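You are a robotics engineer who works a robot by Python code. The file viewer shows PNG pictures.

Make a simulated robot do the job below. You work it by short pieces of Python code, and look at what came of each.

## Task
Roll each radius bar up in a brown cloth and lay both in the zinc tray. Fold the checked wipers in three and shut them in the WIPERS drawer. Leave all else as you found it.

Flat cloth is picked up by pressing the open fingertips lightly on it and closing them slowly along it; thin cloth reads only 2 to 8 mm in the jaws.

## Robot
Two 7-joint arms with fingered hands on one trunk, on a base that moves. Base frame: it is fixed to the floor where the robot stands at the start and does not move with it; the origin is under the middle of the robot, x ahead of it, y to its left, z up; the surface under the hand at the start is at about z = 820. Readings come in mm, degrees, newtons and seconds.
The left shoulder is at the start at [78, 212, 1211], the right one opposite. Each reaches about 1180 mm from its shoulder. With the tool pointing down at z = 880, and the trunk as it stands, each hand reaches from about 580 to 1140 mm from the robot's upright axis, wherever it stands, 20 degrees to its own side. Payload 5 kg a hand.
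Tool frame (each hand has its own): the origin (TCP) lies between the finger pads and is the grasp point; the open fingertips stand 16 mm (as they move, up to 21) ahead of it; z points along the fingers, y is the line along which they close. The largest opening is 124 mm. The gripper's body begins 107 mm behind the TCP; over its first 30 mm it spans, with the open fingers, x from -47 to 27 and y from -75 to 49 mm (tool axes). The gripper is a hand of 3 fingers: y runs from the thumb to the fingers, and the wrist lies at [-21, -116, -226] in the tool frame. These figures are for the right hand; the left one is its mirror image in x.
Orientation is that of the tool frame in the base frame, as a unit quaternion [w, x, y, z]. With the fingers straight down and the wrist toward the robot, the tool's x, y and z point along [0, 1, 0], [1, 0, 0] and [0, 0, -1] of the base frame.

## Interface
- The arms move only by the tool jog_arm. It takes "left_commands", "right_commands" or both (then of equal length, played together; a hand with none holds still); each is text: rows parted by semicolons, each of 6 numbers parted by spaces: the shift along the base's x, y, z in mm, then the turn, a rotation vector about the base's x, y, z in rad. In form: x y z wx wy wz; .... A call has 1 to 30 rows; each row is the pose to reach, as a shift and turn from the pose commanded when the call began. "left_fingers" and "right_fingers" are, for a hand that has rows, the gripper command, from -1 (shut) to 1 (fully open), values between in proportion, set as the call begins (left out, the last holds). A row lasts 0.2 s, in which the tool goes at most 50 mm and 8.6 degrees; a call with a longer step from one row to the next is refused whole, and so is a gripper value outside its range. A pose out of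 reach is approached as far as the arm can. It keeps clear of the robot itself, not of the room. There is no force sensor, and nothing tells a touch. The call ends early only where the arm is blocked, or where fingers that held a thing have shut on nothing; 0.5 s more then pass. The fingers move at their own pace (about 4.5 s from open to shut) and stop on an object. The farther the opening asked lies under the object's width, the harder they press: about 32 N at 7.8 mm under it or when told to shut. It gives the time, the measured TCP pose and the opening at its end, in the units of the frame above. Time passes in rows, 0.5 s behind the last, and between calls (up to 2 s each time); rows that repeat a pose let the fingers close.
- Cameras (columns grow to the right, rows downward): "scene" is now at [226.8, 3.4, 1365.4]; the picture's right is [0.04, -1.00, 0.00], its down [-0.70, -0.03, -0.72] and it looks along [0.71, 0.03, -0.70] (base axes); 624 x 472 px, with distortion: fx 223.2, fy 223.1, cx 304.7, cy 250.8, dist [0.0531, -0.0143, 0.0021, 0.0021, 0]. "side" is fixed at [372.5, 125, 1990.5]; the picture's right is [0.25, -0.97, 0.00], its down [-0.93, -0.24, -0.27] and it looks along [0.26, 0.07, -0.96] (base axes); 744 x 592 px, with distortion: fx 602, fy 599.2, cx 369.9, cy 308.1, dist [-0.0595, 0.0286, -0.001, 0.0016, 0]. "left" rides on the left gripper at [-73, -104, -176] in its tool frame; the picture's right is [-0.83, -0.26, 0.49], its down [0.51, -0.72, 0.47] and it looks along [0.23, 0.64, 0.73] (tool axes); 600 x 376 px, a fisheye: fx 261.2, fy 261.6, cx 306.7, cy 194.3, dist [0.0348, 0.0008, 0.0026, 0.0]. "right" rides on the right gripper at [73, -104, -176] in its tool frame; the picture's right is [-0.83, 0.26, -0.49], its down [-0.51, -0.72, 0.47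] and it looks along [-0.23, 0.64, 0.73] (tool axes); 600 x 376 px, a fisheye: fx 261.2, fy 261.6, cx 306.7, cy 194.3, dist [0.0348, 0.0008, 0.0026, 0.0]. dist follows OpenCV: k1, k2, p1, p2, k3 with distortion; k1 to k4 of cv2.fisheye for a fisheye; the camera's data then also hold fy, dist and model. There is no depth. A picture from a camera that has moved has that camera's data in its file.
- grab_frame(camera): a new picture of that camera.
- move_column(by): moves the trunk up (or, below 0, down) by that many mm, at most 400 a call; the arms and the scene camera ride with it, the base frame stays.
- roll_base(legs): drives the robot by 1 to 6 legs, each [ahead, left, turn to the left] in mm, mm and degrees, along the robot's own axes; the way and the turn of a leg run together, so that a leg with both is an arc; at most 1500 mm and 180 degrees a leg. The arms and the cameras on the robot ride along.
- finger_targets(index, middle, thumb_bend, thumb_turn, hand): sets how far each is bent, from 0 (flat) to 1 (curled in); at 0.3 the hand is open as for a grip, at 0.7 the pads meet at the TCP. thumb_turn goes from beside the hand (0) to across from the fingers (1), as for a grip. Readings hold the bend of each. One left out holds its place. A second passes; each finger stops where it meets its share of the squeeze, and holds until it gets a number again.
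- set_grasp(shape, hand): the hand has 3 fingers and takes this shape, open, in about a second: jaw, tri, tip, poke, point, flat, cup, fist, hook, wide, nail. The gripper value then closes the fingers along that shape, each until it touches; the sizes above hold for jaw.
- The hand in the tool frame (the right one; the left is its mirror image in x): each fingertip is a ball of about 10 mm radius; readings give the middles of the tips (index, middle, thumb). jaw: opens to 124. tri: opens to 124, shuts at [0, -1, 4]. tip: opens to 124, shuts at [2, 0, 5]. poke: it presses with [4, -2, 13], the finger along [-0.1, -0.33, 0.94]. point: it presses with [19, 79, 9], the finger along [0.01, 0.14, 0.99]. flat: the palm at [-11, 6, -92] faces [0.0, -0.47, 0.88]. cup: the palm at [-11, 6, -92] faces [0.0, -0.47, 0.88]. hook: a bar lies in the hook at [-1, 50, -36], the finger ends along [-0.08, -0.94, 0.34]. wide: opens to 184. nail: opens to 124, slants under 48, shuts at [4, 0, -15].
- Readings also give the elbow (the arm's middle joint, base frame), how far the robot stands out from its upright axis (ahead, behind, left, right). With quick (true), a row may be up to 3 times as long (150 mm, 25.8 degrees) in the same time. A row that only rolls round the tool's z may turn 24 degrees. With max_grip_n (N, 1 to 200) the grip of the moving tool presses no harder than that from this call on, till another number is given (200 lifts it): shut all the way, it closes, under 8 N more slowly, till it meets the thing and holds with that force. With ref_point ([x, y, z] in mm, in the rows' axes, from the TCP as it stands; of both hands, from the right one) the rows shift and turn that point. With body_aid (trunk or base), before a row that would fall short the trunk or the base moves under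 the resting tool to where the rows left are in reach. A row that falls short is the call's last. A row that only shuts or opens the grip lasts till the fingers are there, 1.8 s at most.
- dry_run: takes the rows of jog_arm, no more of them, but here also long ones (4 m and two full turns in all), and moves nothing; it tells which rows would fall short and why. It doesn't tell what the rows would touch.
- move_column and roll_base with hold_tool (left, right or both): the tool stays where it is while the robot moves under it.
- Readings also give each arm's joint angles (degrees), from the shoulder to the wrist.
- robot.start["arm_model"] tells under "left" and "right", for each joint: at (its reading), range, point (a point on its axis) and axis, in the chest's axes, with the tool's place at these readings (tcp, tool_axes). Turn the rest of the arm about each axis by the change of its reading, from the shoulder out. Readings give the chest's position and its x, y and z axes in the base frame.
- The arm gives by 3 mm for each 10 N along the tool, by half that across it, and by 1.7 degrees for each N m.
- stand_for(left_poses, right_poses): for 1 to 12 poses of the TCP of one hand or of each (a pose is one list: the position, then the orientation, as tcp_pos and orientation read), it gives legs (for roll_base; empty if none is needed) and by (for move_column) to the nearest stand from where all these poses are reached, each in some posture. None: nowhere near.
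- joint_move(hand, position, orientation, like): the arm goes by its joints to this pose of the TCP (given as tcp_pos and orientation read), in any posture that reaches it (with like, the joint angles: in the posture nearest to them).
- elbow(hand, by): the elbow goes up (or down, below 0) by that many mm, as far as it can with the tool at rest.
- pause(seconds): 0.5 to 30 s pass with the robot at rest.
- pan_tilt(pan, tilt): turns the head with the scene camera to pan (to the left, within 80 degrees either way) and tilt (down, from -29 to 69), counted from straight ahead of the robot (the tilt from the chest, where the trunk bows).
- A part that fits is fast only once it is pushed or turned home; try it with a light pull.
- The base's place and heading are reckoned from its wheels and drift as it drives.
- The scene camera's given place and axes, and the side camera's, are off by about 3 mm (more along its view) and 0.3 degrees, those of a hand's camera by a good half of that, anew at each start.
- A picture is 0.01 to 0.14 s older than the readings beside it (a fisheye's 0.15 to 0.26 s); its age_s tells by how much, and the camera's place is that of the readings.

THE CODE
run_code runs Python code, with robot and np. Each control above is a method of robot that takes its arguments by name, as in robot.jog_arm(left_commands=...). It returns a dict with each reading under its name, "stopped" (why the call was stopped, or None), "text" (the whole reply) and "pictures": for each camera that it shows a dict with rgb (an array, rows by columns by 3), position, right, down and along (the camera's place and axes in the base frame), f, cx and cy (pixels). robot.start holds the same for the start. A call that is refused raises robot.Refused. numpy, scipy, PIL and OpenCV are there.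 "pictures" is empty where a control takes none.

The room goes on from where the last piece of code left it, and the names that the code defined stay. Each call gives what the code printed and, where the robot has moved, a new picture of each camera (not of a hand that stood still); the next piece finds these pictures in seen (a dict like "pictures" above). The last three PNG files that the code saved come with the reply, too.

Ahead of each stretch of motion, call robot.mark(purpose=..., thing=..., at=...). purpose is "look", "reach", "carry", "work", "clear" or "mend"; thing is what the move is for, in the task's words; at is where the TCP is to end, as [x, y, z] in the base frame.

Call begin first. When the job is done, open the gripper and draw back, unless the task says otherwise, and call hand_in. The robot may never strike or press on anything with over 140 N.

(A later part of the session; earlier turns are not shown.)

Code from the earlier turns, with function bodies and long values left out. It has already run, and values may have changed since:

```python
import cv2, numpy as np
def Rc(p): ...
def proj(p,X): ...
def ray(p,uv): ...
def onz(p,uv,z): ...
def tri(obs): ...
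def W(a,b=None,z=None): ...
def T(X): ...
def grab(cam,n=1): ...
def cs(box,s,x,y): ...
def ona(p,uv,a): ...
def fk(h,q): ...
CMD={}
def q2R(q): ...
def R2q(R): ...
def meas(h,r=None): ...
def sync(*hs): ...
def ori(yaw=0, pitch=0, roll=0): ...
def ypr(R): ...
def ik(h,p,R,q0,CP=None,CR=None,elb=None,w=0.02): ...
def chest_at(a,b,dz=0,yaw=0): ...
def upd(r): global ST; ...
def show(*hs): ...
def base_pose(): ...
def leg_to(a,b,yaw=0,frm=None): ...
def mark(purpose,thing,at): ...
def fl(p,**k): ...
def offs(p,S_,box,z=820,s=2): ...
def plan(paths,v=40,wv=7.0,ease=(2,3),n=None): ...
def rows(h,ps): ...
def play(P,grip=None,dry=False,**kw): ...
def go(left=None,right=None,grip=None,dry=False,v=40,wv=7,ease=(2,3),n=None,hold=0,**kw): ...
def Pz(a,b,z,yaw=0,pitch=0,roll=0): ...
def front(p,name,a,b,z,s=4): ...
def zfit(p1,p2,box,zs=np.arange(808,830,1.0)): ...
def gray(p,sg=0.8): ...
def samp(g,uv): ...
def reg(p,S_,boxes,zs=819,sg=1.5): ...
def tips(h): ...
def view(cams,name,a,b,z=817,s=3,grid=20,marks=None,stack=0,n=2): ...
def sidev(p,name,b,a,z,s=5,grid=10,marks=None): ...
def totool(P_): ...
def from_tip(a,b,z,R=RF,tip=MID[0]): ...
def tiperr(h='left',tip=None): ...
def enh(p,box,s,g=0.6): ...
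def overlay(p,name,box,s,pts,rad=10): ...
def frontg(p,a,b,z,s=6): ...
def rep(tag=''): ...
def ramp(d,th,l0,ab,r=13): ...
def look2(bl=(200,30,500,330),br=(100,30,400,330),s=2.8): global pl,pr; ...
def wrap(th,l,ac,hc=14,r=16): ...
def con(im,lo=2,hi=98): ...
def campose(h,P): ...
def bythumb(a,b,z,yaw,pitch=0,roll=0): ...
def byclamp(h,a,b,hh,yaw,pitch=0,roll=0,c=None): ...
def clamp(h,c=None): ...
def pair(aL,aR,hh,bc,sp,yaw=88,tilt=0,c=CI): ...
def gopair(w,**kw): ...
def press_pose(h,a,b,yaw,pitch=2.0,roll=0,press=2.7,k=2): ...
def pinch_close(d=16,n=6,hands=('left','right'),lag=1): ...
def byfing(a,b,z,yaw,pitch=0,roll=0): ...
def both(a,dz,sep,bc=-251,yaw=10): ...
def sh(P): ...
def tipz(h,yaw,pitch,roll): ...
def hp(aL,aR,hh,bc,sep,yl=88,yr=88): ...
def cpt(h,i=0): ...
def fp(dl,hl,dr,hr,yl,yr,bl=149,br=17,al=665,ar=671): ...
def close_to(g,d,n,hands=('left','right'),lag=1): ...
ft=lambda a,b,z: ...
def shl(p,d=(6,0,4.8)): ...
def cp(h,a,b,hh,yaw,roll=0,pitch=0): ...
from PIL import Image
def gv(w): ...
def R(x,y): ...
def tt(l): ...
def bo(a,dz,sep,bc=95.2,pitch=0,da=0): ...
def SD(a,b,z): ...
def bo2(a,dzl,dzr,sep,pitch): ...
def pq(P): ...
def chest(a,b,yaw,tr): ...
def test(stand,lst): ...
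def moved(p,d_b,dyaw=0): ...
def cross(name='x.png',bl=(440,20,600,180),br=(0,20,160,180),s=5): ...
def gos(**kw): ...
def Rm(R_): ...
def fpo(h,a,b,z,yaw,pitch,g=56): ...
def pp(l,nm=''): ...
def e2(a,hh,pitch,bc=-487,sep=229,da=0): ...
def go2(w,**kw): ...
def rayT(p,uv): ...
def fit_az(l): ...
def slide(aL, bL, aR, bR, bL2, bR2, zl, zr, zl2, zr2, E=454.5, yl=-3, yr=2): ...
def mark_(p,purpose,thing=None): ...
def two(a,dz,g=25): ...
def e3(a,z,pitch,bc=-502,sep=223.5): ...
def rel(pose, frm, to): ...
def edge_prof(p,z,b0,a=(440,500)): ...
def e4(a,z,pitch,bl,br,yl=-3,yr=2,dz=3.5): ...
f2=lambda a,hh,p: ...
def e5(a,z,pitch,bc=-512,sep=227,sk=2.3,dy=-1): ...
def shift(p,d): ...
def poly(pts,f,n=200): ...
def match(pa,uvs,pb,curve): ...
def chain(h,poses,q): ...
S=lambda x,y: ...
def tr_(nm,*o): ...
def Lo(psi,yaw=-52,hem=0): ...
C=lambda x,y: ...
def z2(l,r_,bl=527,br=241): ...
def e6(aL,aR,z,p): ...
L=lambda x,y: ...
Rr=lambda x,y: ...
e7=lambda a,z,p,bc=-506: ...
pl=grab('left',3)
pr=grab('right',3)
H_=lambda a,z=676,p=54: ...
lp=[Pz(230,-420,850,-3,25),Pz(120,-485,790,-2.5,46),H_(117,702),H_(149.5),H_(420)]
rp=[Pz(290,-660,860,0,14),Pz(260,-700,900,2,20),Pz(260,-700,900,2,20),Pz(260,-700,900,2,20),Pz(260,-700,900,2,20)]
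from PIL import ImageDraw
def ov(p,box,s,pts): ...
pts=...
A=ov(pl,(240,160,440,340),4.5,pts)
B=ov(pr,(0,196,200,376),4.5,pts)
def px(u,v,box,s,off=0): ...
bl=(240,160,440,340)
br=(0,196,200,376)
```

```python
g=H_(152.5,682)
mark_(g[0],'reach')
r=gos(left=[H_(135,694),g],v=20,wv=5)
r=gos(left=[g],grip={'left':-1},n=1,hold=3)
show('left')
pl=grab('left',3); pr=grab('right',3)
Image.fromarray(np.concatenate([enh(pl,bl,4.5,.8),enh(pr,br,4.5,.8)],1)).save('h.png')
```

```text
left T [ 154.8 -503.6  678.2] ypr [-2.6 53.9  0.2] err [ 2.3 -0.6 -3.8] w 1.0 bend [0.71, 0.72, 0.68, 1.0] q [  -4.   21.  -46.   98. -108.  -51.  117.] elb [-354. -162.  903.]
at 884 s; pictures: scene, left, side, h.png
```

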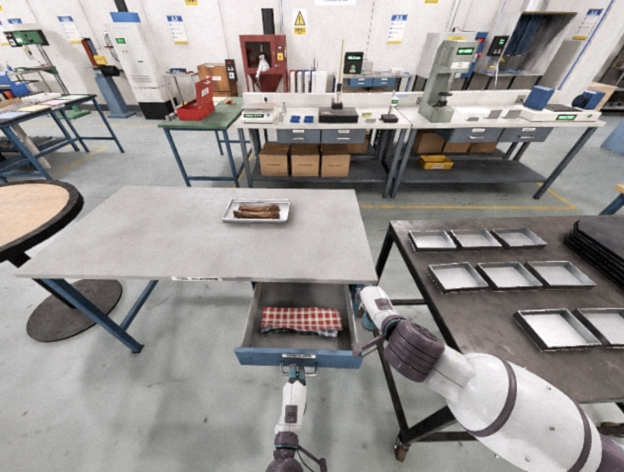

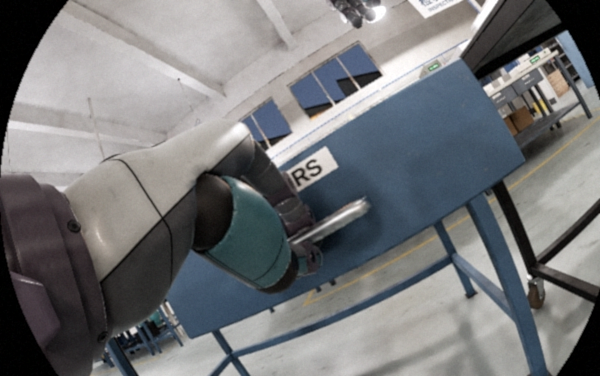

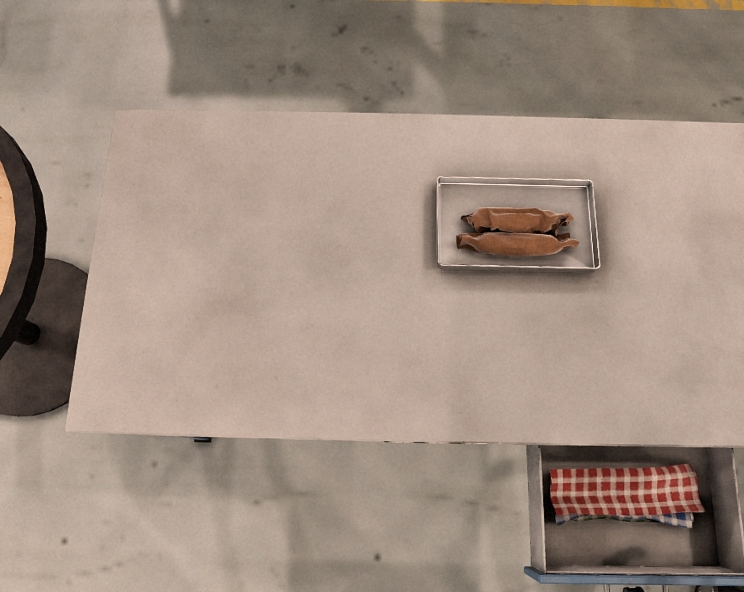

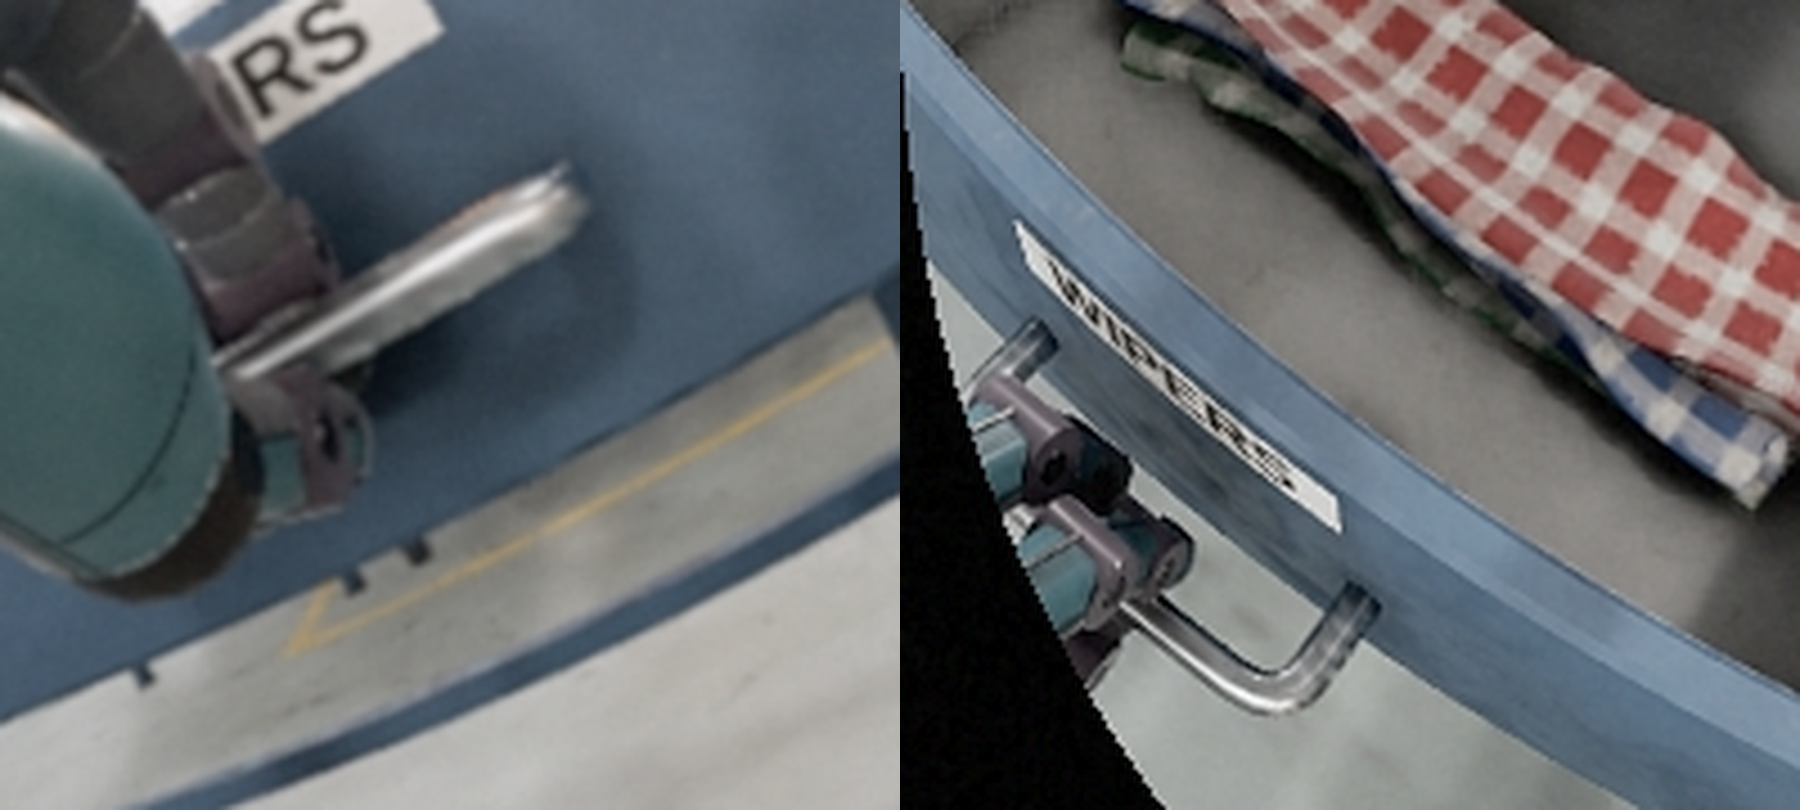

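```python
def Hs(a,z=679.5): return Pz(a,-503.3-0.025*(a-153),z,-2.5,54,0)
mark_(Hs(427)[0],'work')
r=gos(left=[Hs(200),Hs(300),Hs(405)],v=24,wv=5,ease=(3,4))
show('left')
pl=grab('left',3); pr=grab('right',3)
Image.fromarray(np.concatenate([enh(pl,(200,40,560,340),2.6,.8),enh(pr,(20,60,380,360),2.6,.8)],1)).save('h.png')
```

```text
left T [ 403.6 -510.7  673.2] ypr [-2.5 54.3  0.3] err [-1.4 -1.1 -6.3] w 4.2 bend [0.73, 0.73, 0.65, 1.0] q [  19.   13.  -42.   78. -101.  -40.  119.] elb [-173. -227.  875.]
at 887 s; pictures: scene, left, side, h.png
```

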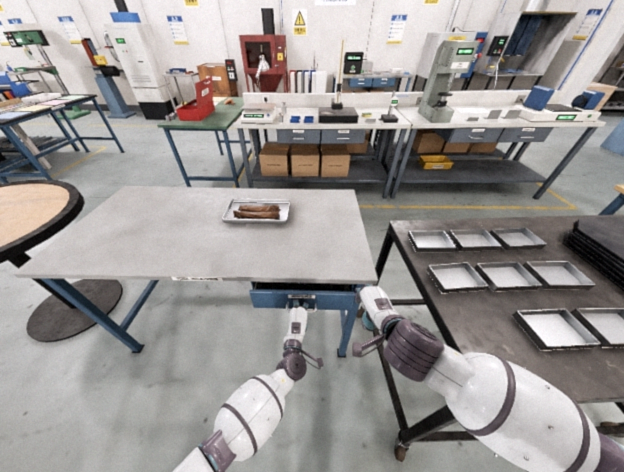

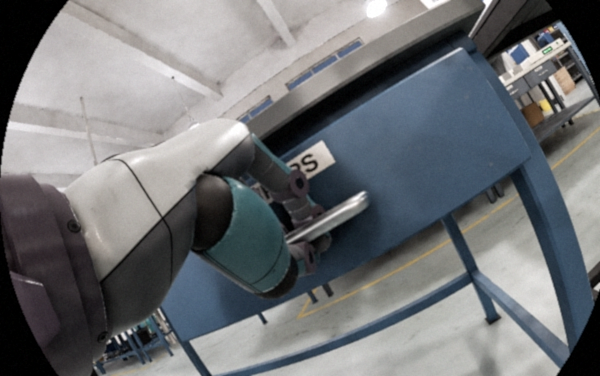

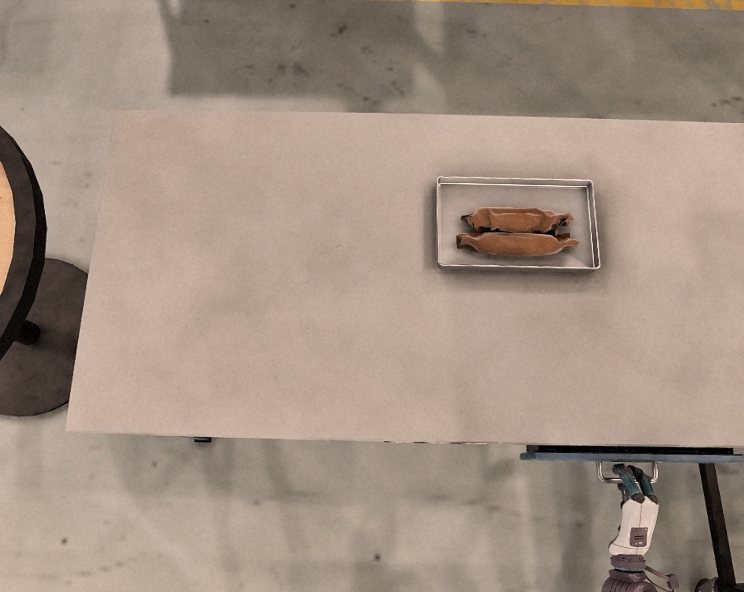

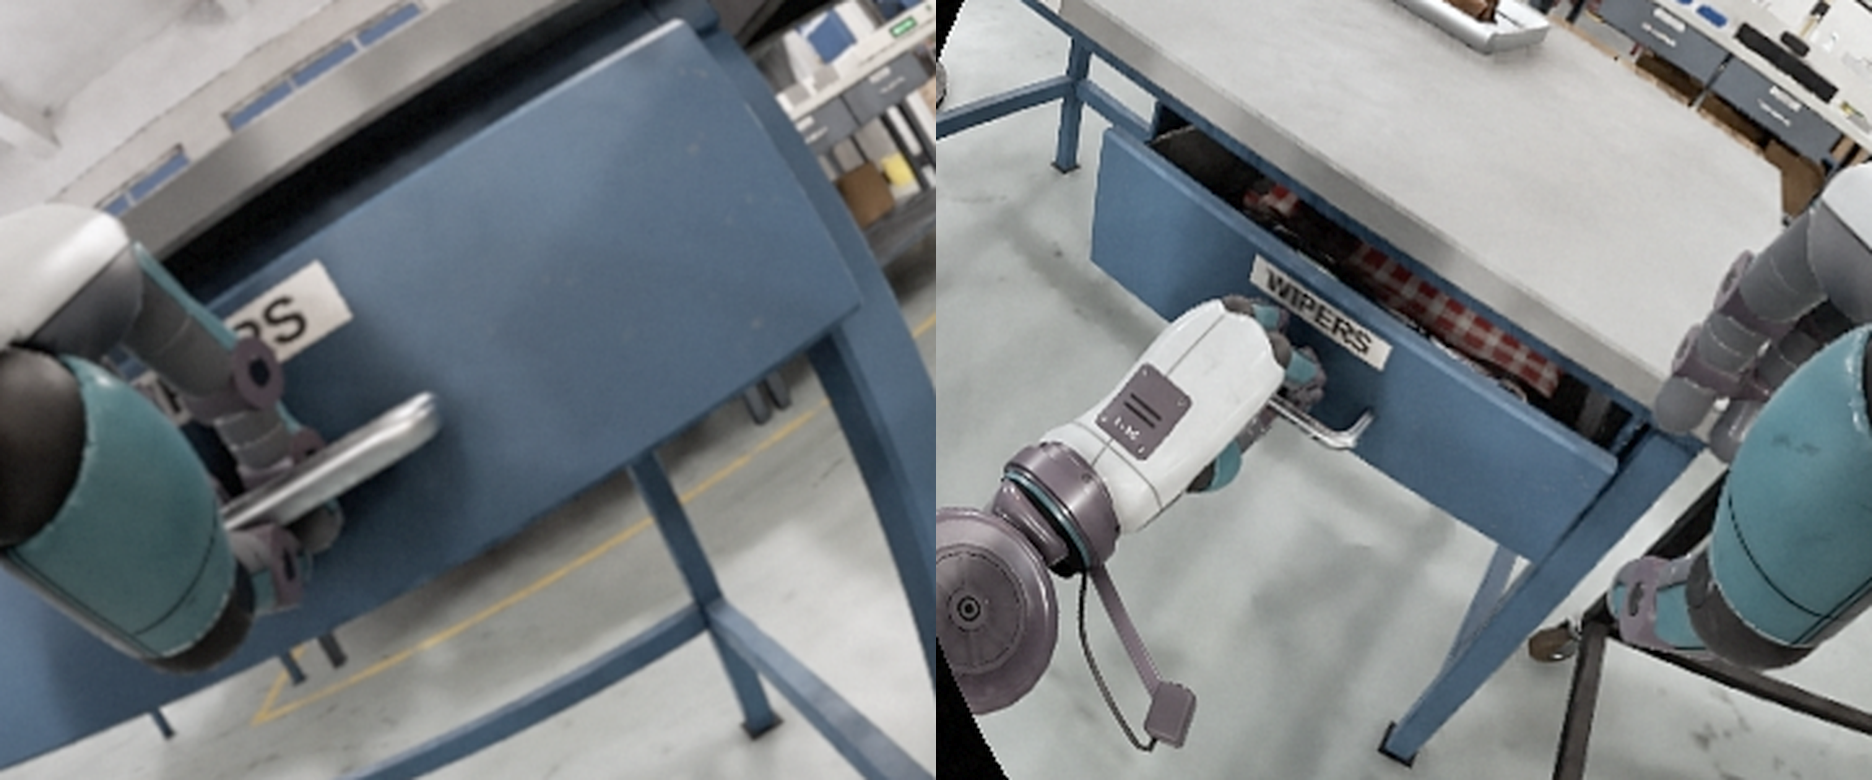

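```python
p0=robot.start['pictures']['side']; p1=grab('side',4)
box=(500,420,744,510)
Image.fromarray(np.concatenate([enh(p0,box,7,.8),enh(p1,box,7,.8)],0)).save('h.png')
print(p0['position'],p1['position'])
```

```text
[ 372.5  125.  1990.5] [ 372.5  124.9 1990.5]
at 887 s; pictures: h.png
```

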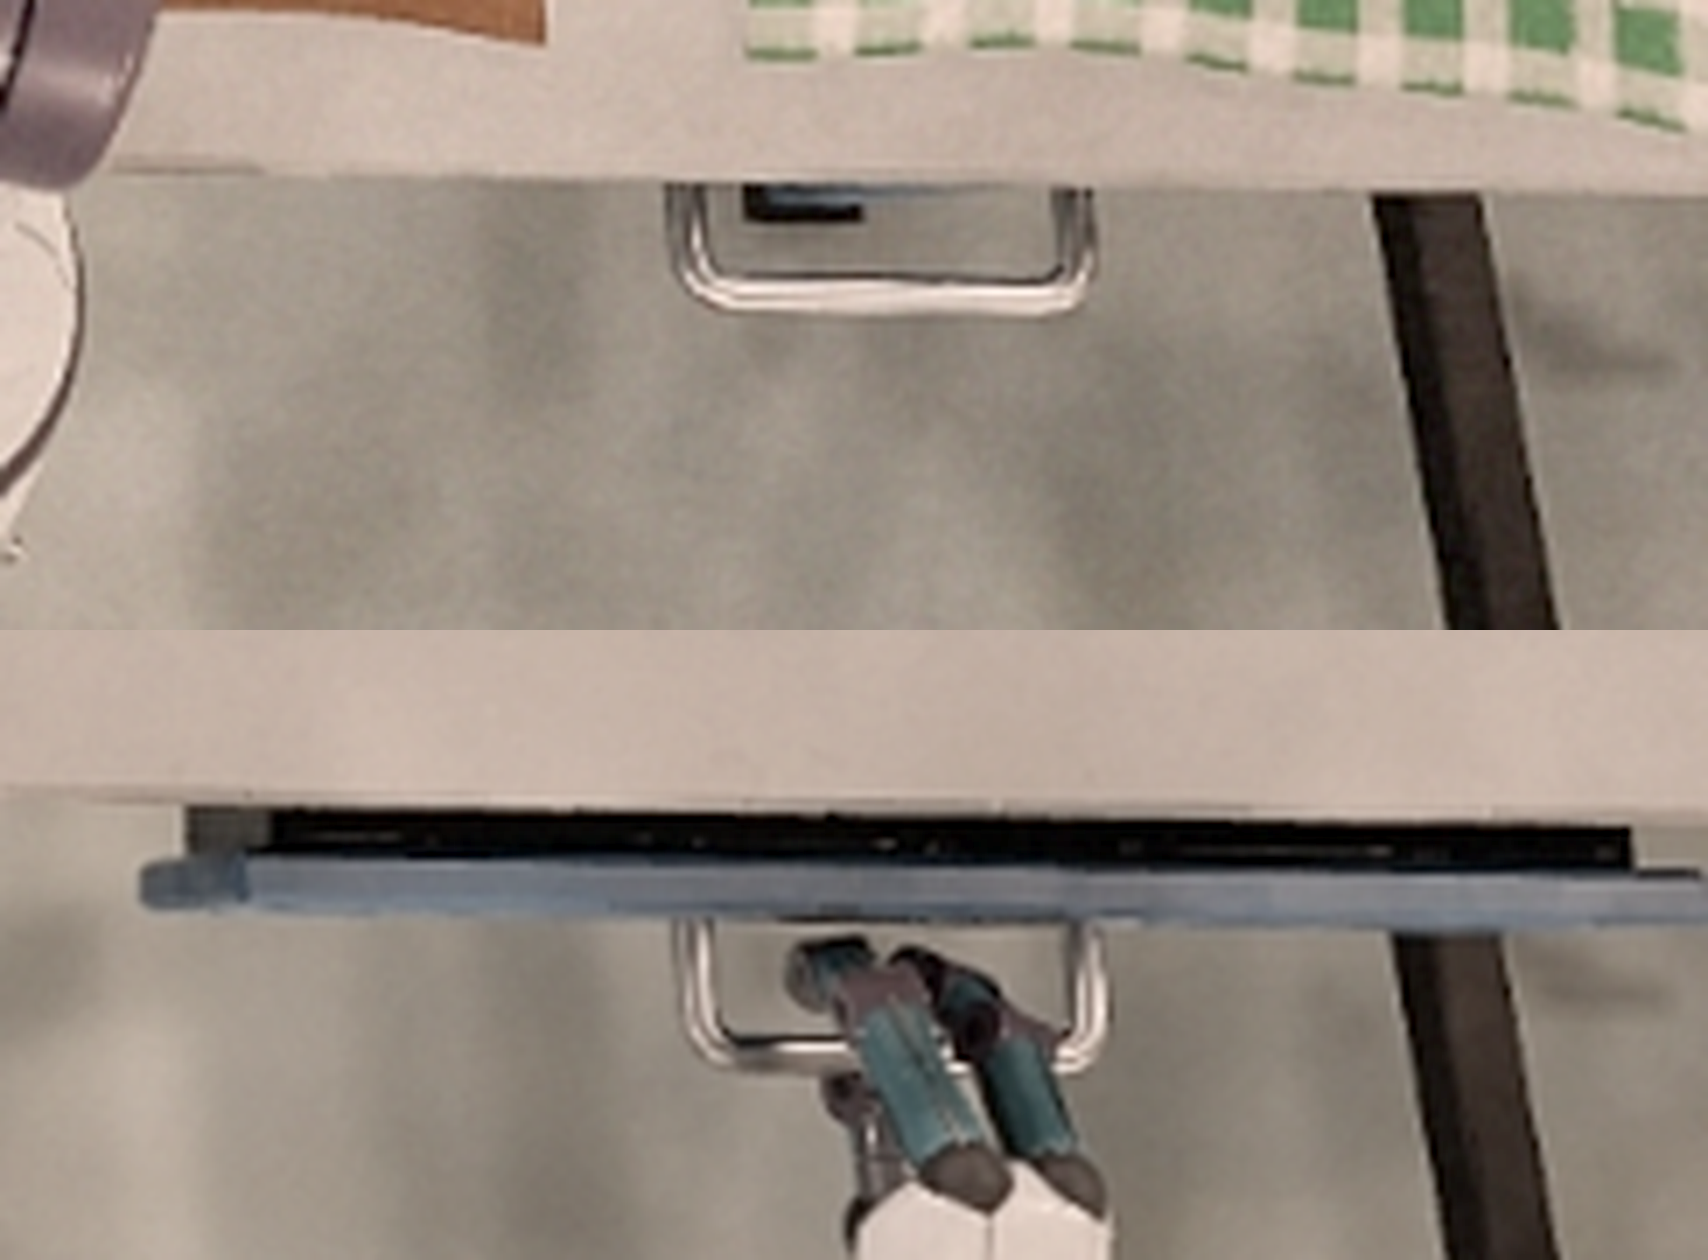

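```python
def atz(p,uv,z):
    r_=ray(p,uv)[0]; o=p['position']; return T(o+r_*(z-o[2])/r_[2])
for nm,p,uv in(('start',p0,px(780,296,box,7)),('now',p1,px(780,1055-630,box,7))):
    print(nm,atz(p0,uv,682).round(1))
print(T(tips('left')[0]),T(tips('left')[1]),T(tips('left')[2]))
print(T(CMD['left'][0]))
```

```text
start [ 423.5 -473.9  682. ]
now [ 385.2 -471.1  682. ]
[ 403.8 -523.5  672.8] [ 403.8 -494.8  671.3] [ 398.9 -510.5  666.8]
[ 405.  -509.6  679.5]
at 887 s; pictures: none, as the robot has not moved
```

```python
g=Hs(446.5,677.5)
mark_(g[0],'work')
r=gos(left=[g],v=10,wv=3,ease=(1,3))
show('left')
p1=grab('side',4)
Image.fromarray(np.concatenate([enh(p0,box,7,.8),enh(p1,box,7,.8)],0)).save('h.png')
```

```text
left T [ 443.  -512.2  671.9] ypr [-2.7 54.2  0.3] err [-3.5 -1.6 -5.6] w 5.4 bend [0.73, 0.73, 0.65, 1.0] q [  22.   11.  -41.   74. -102.  -38.  121.] elb [-141. -242.  877.]
at 889 s; pictures: scene, left, side, h.png
```

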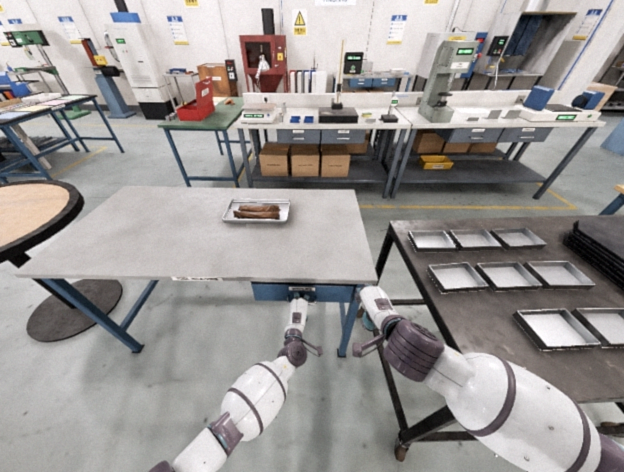

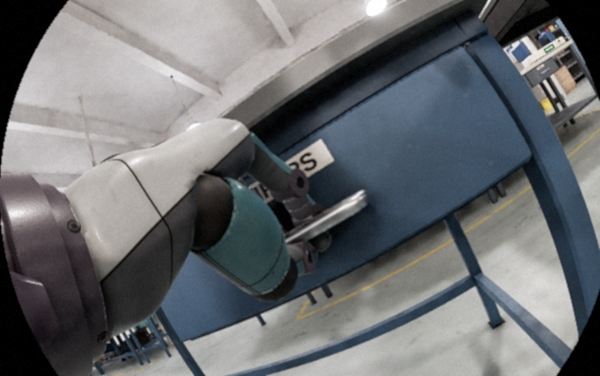

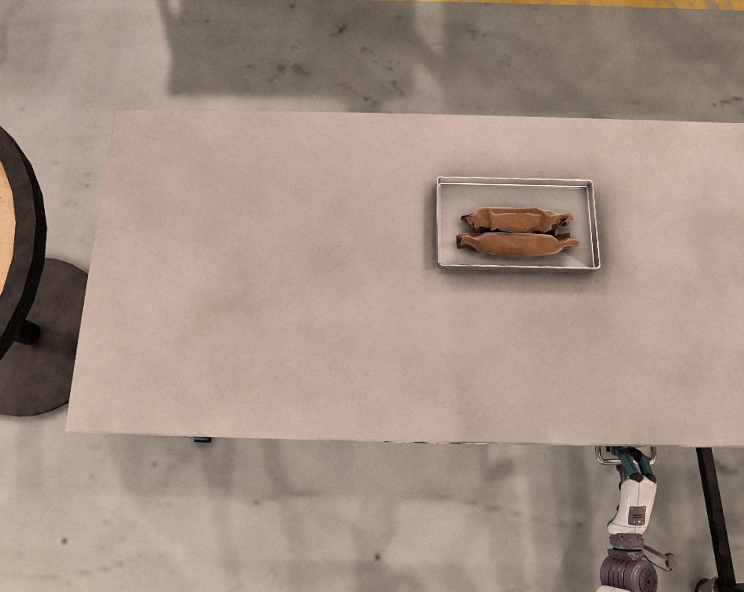

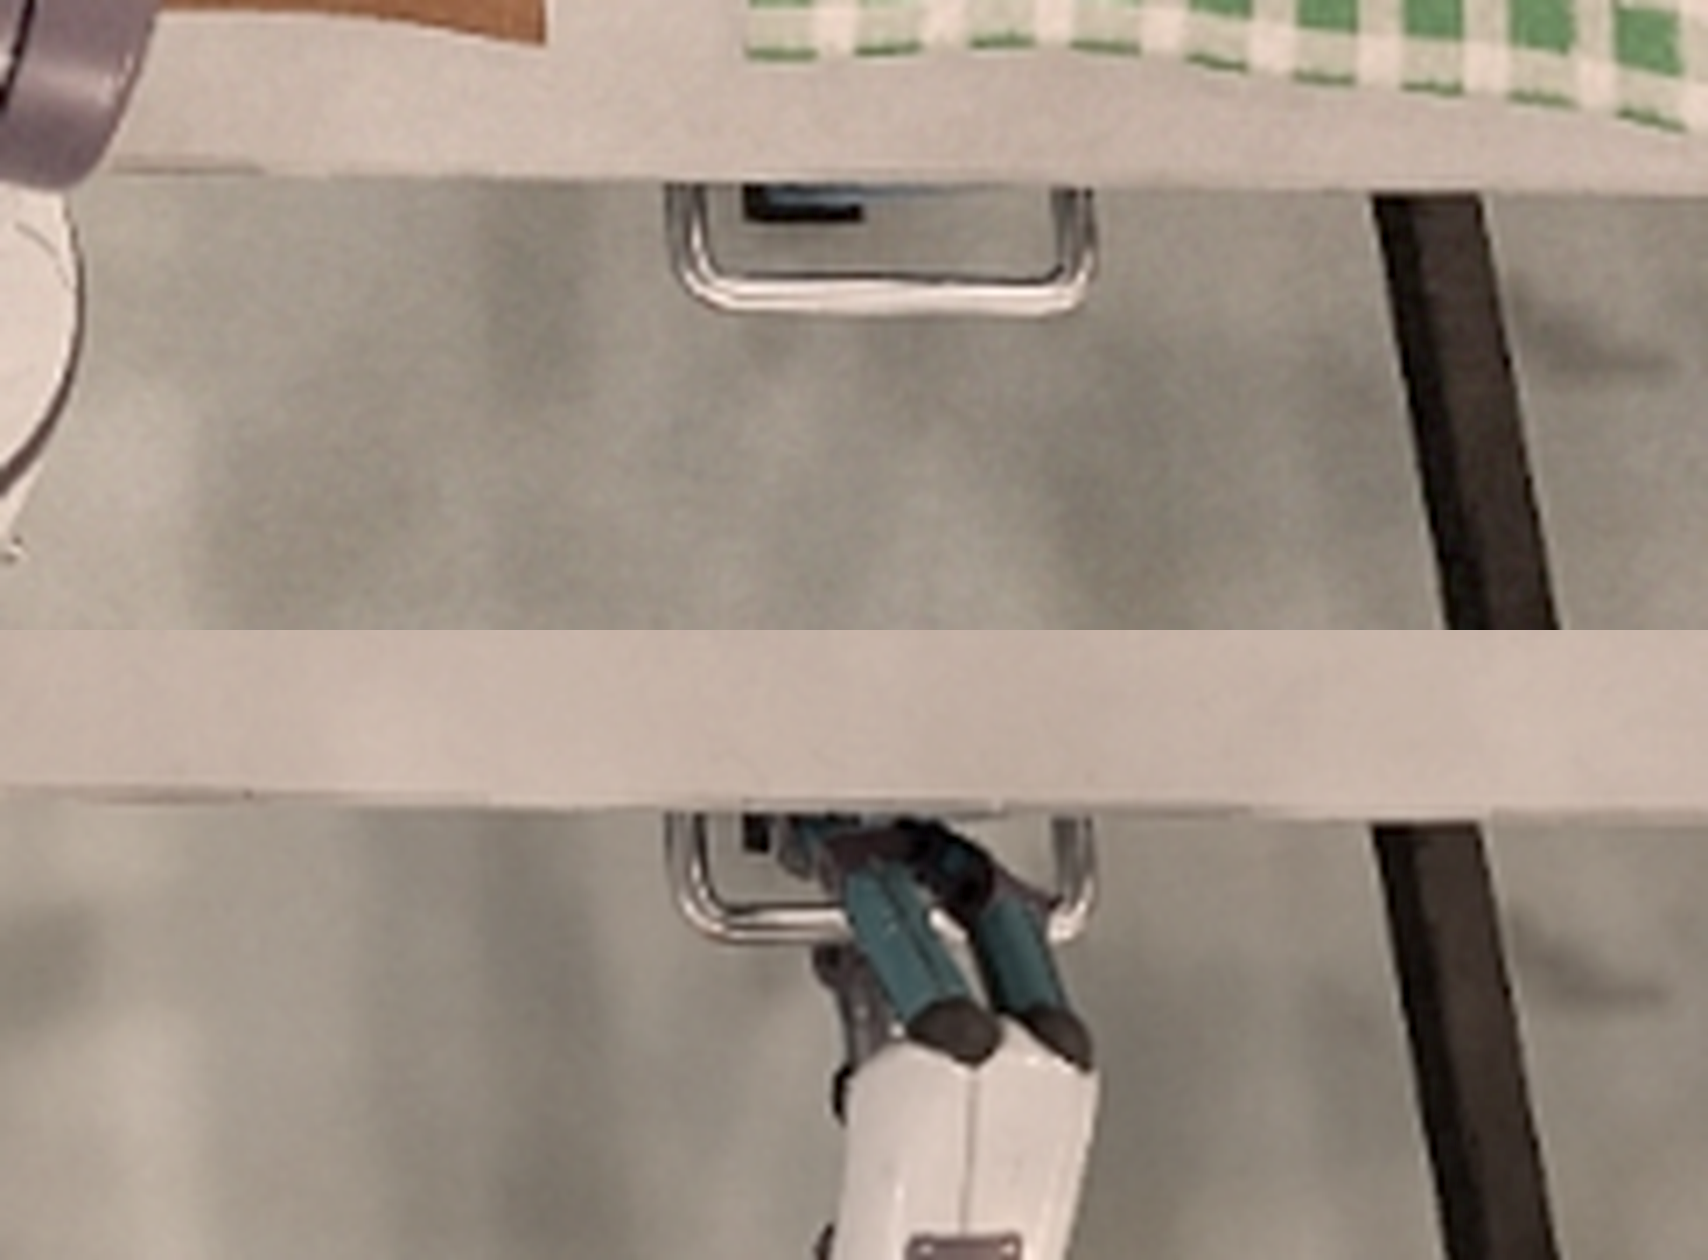

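```python
b_=-511.3
seq=[(444.5,675),(442.8,674),(440.8,675),(438.4,676.8),(435.8,678.7),(433,680.8),(429.5,683.3),(424.5,687),(417,692.5),(406,700.5),(393,710),(384,716.5)]
P={'left':[Pz(a,b_,z,-2.5,54,0) for a,z in seq]}
end=Pz(290,-440,830,-3,38)
mark_(end[0],'clear')
try: r=play(P,{'left':44},False)
except RuntimeError as e: print('!!',e)
show('left')
p1=grab('side',4)
Image.fromarray(np.concatenate([enh(p0,box,7,.8),enh(p1,box,7,.8)],0)).save('h.png')
```

```text
left T [ 383.4 -511.5  716.6] ypr [-2.4 54.1  0.1] err [-0.6 -0.2  0.1] w 45.4 bend [0.56, 0.56, 0.55, 1.0] q [ 14.  13. -38.  88. -96. -37. 109.] elb [-209. -224.  872.]
at 892 s; pictures: scene, left, side, h.png
```

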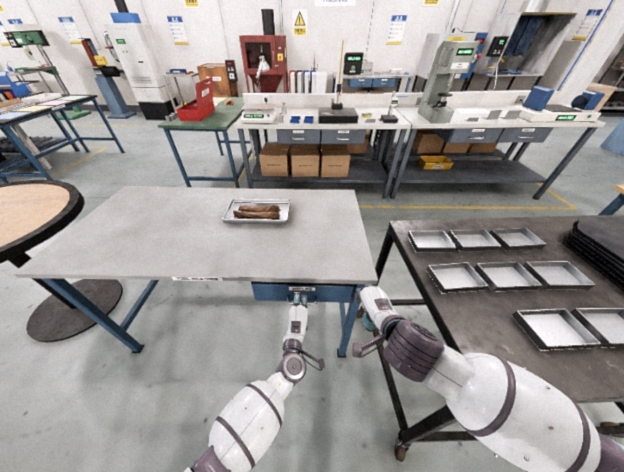

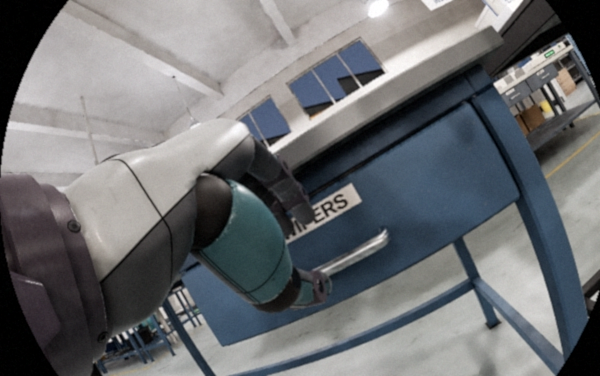

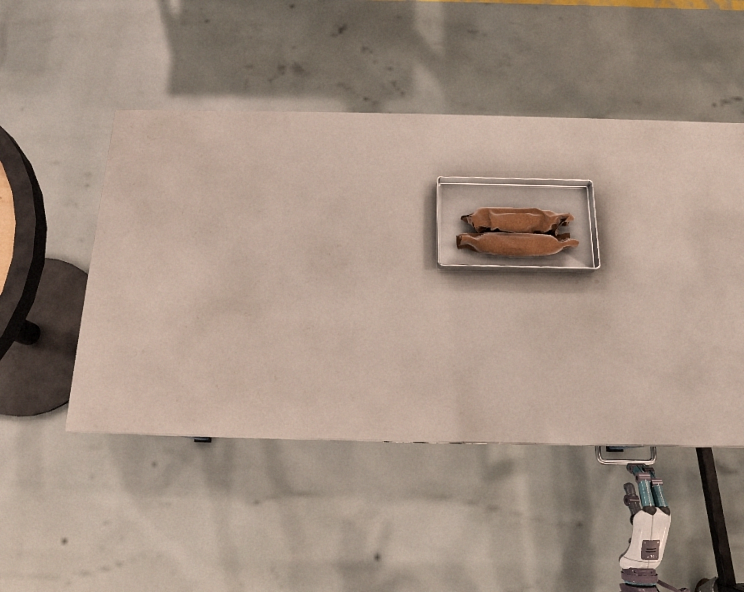

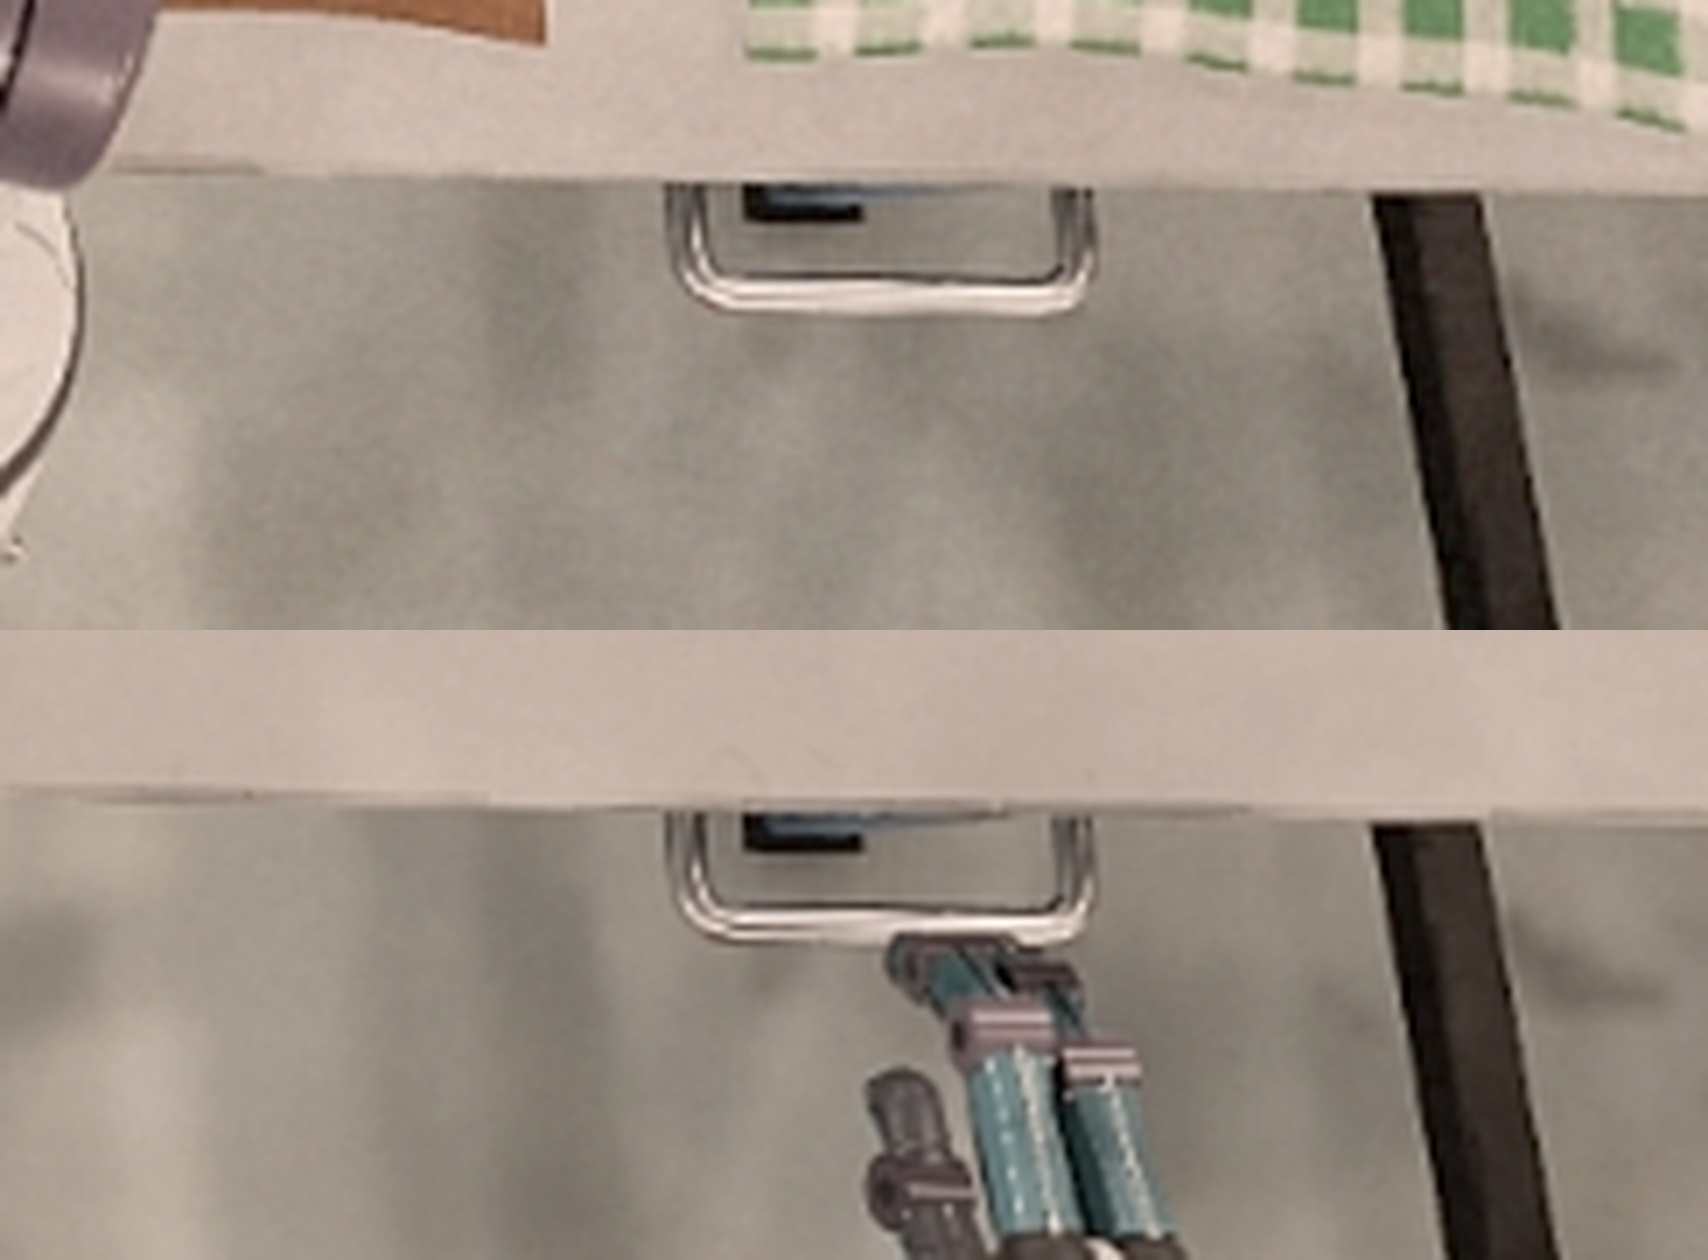

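```python
mark_(end[0],'clear')
r=gos(left=[Pz(335,-490,760,-2.5,49),end],grip={'left':80},v=30,wv=6)
show()
p1=grab('side',5); ps=grab('scene',5); pr=grab('right',3); pl=grab('left',3)
Image.fromarray(enh(p1,(420,165,620,285),8,.8)).save('a.png')
Image.fromarray(enh(ps,(160,175,400,335),7,.8)).save('b.png')
Image.fromarray(np.concatenate([enh(p0,(0,0,744,592),1.3,1),enh(p1,(0,0,744,592),1.3,1)],1)).save('c.png')
```

```text
left T [ 289.4 -440.5  830. ] ypr [-3.3 38.2 -0. ] err [-0.6 -0.5  0. ] w 77.1 bend [0.44, 0.44, 0.46, 1.0] q [  5.  25. -33. 122. -43. -44.  60.] elb [-279. -122.  904.]
right T [ 260.2 -701.3  899.5] ypr [ 1.8 20.1  0.1] err [ 0.2 -1.3 -0.5] w 47.0 bend [0.55, 0.56, 0.54, 1.0] q [ 20.  51. -40. 136.  -8. -68.  62.] elb [ -177. -1091.  1027.]
at 894 s; pictures: scene, left, side, a.png, b.png, c.png
```

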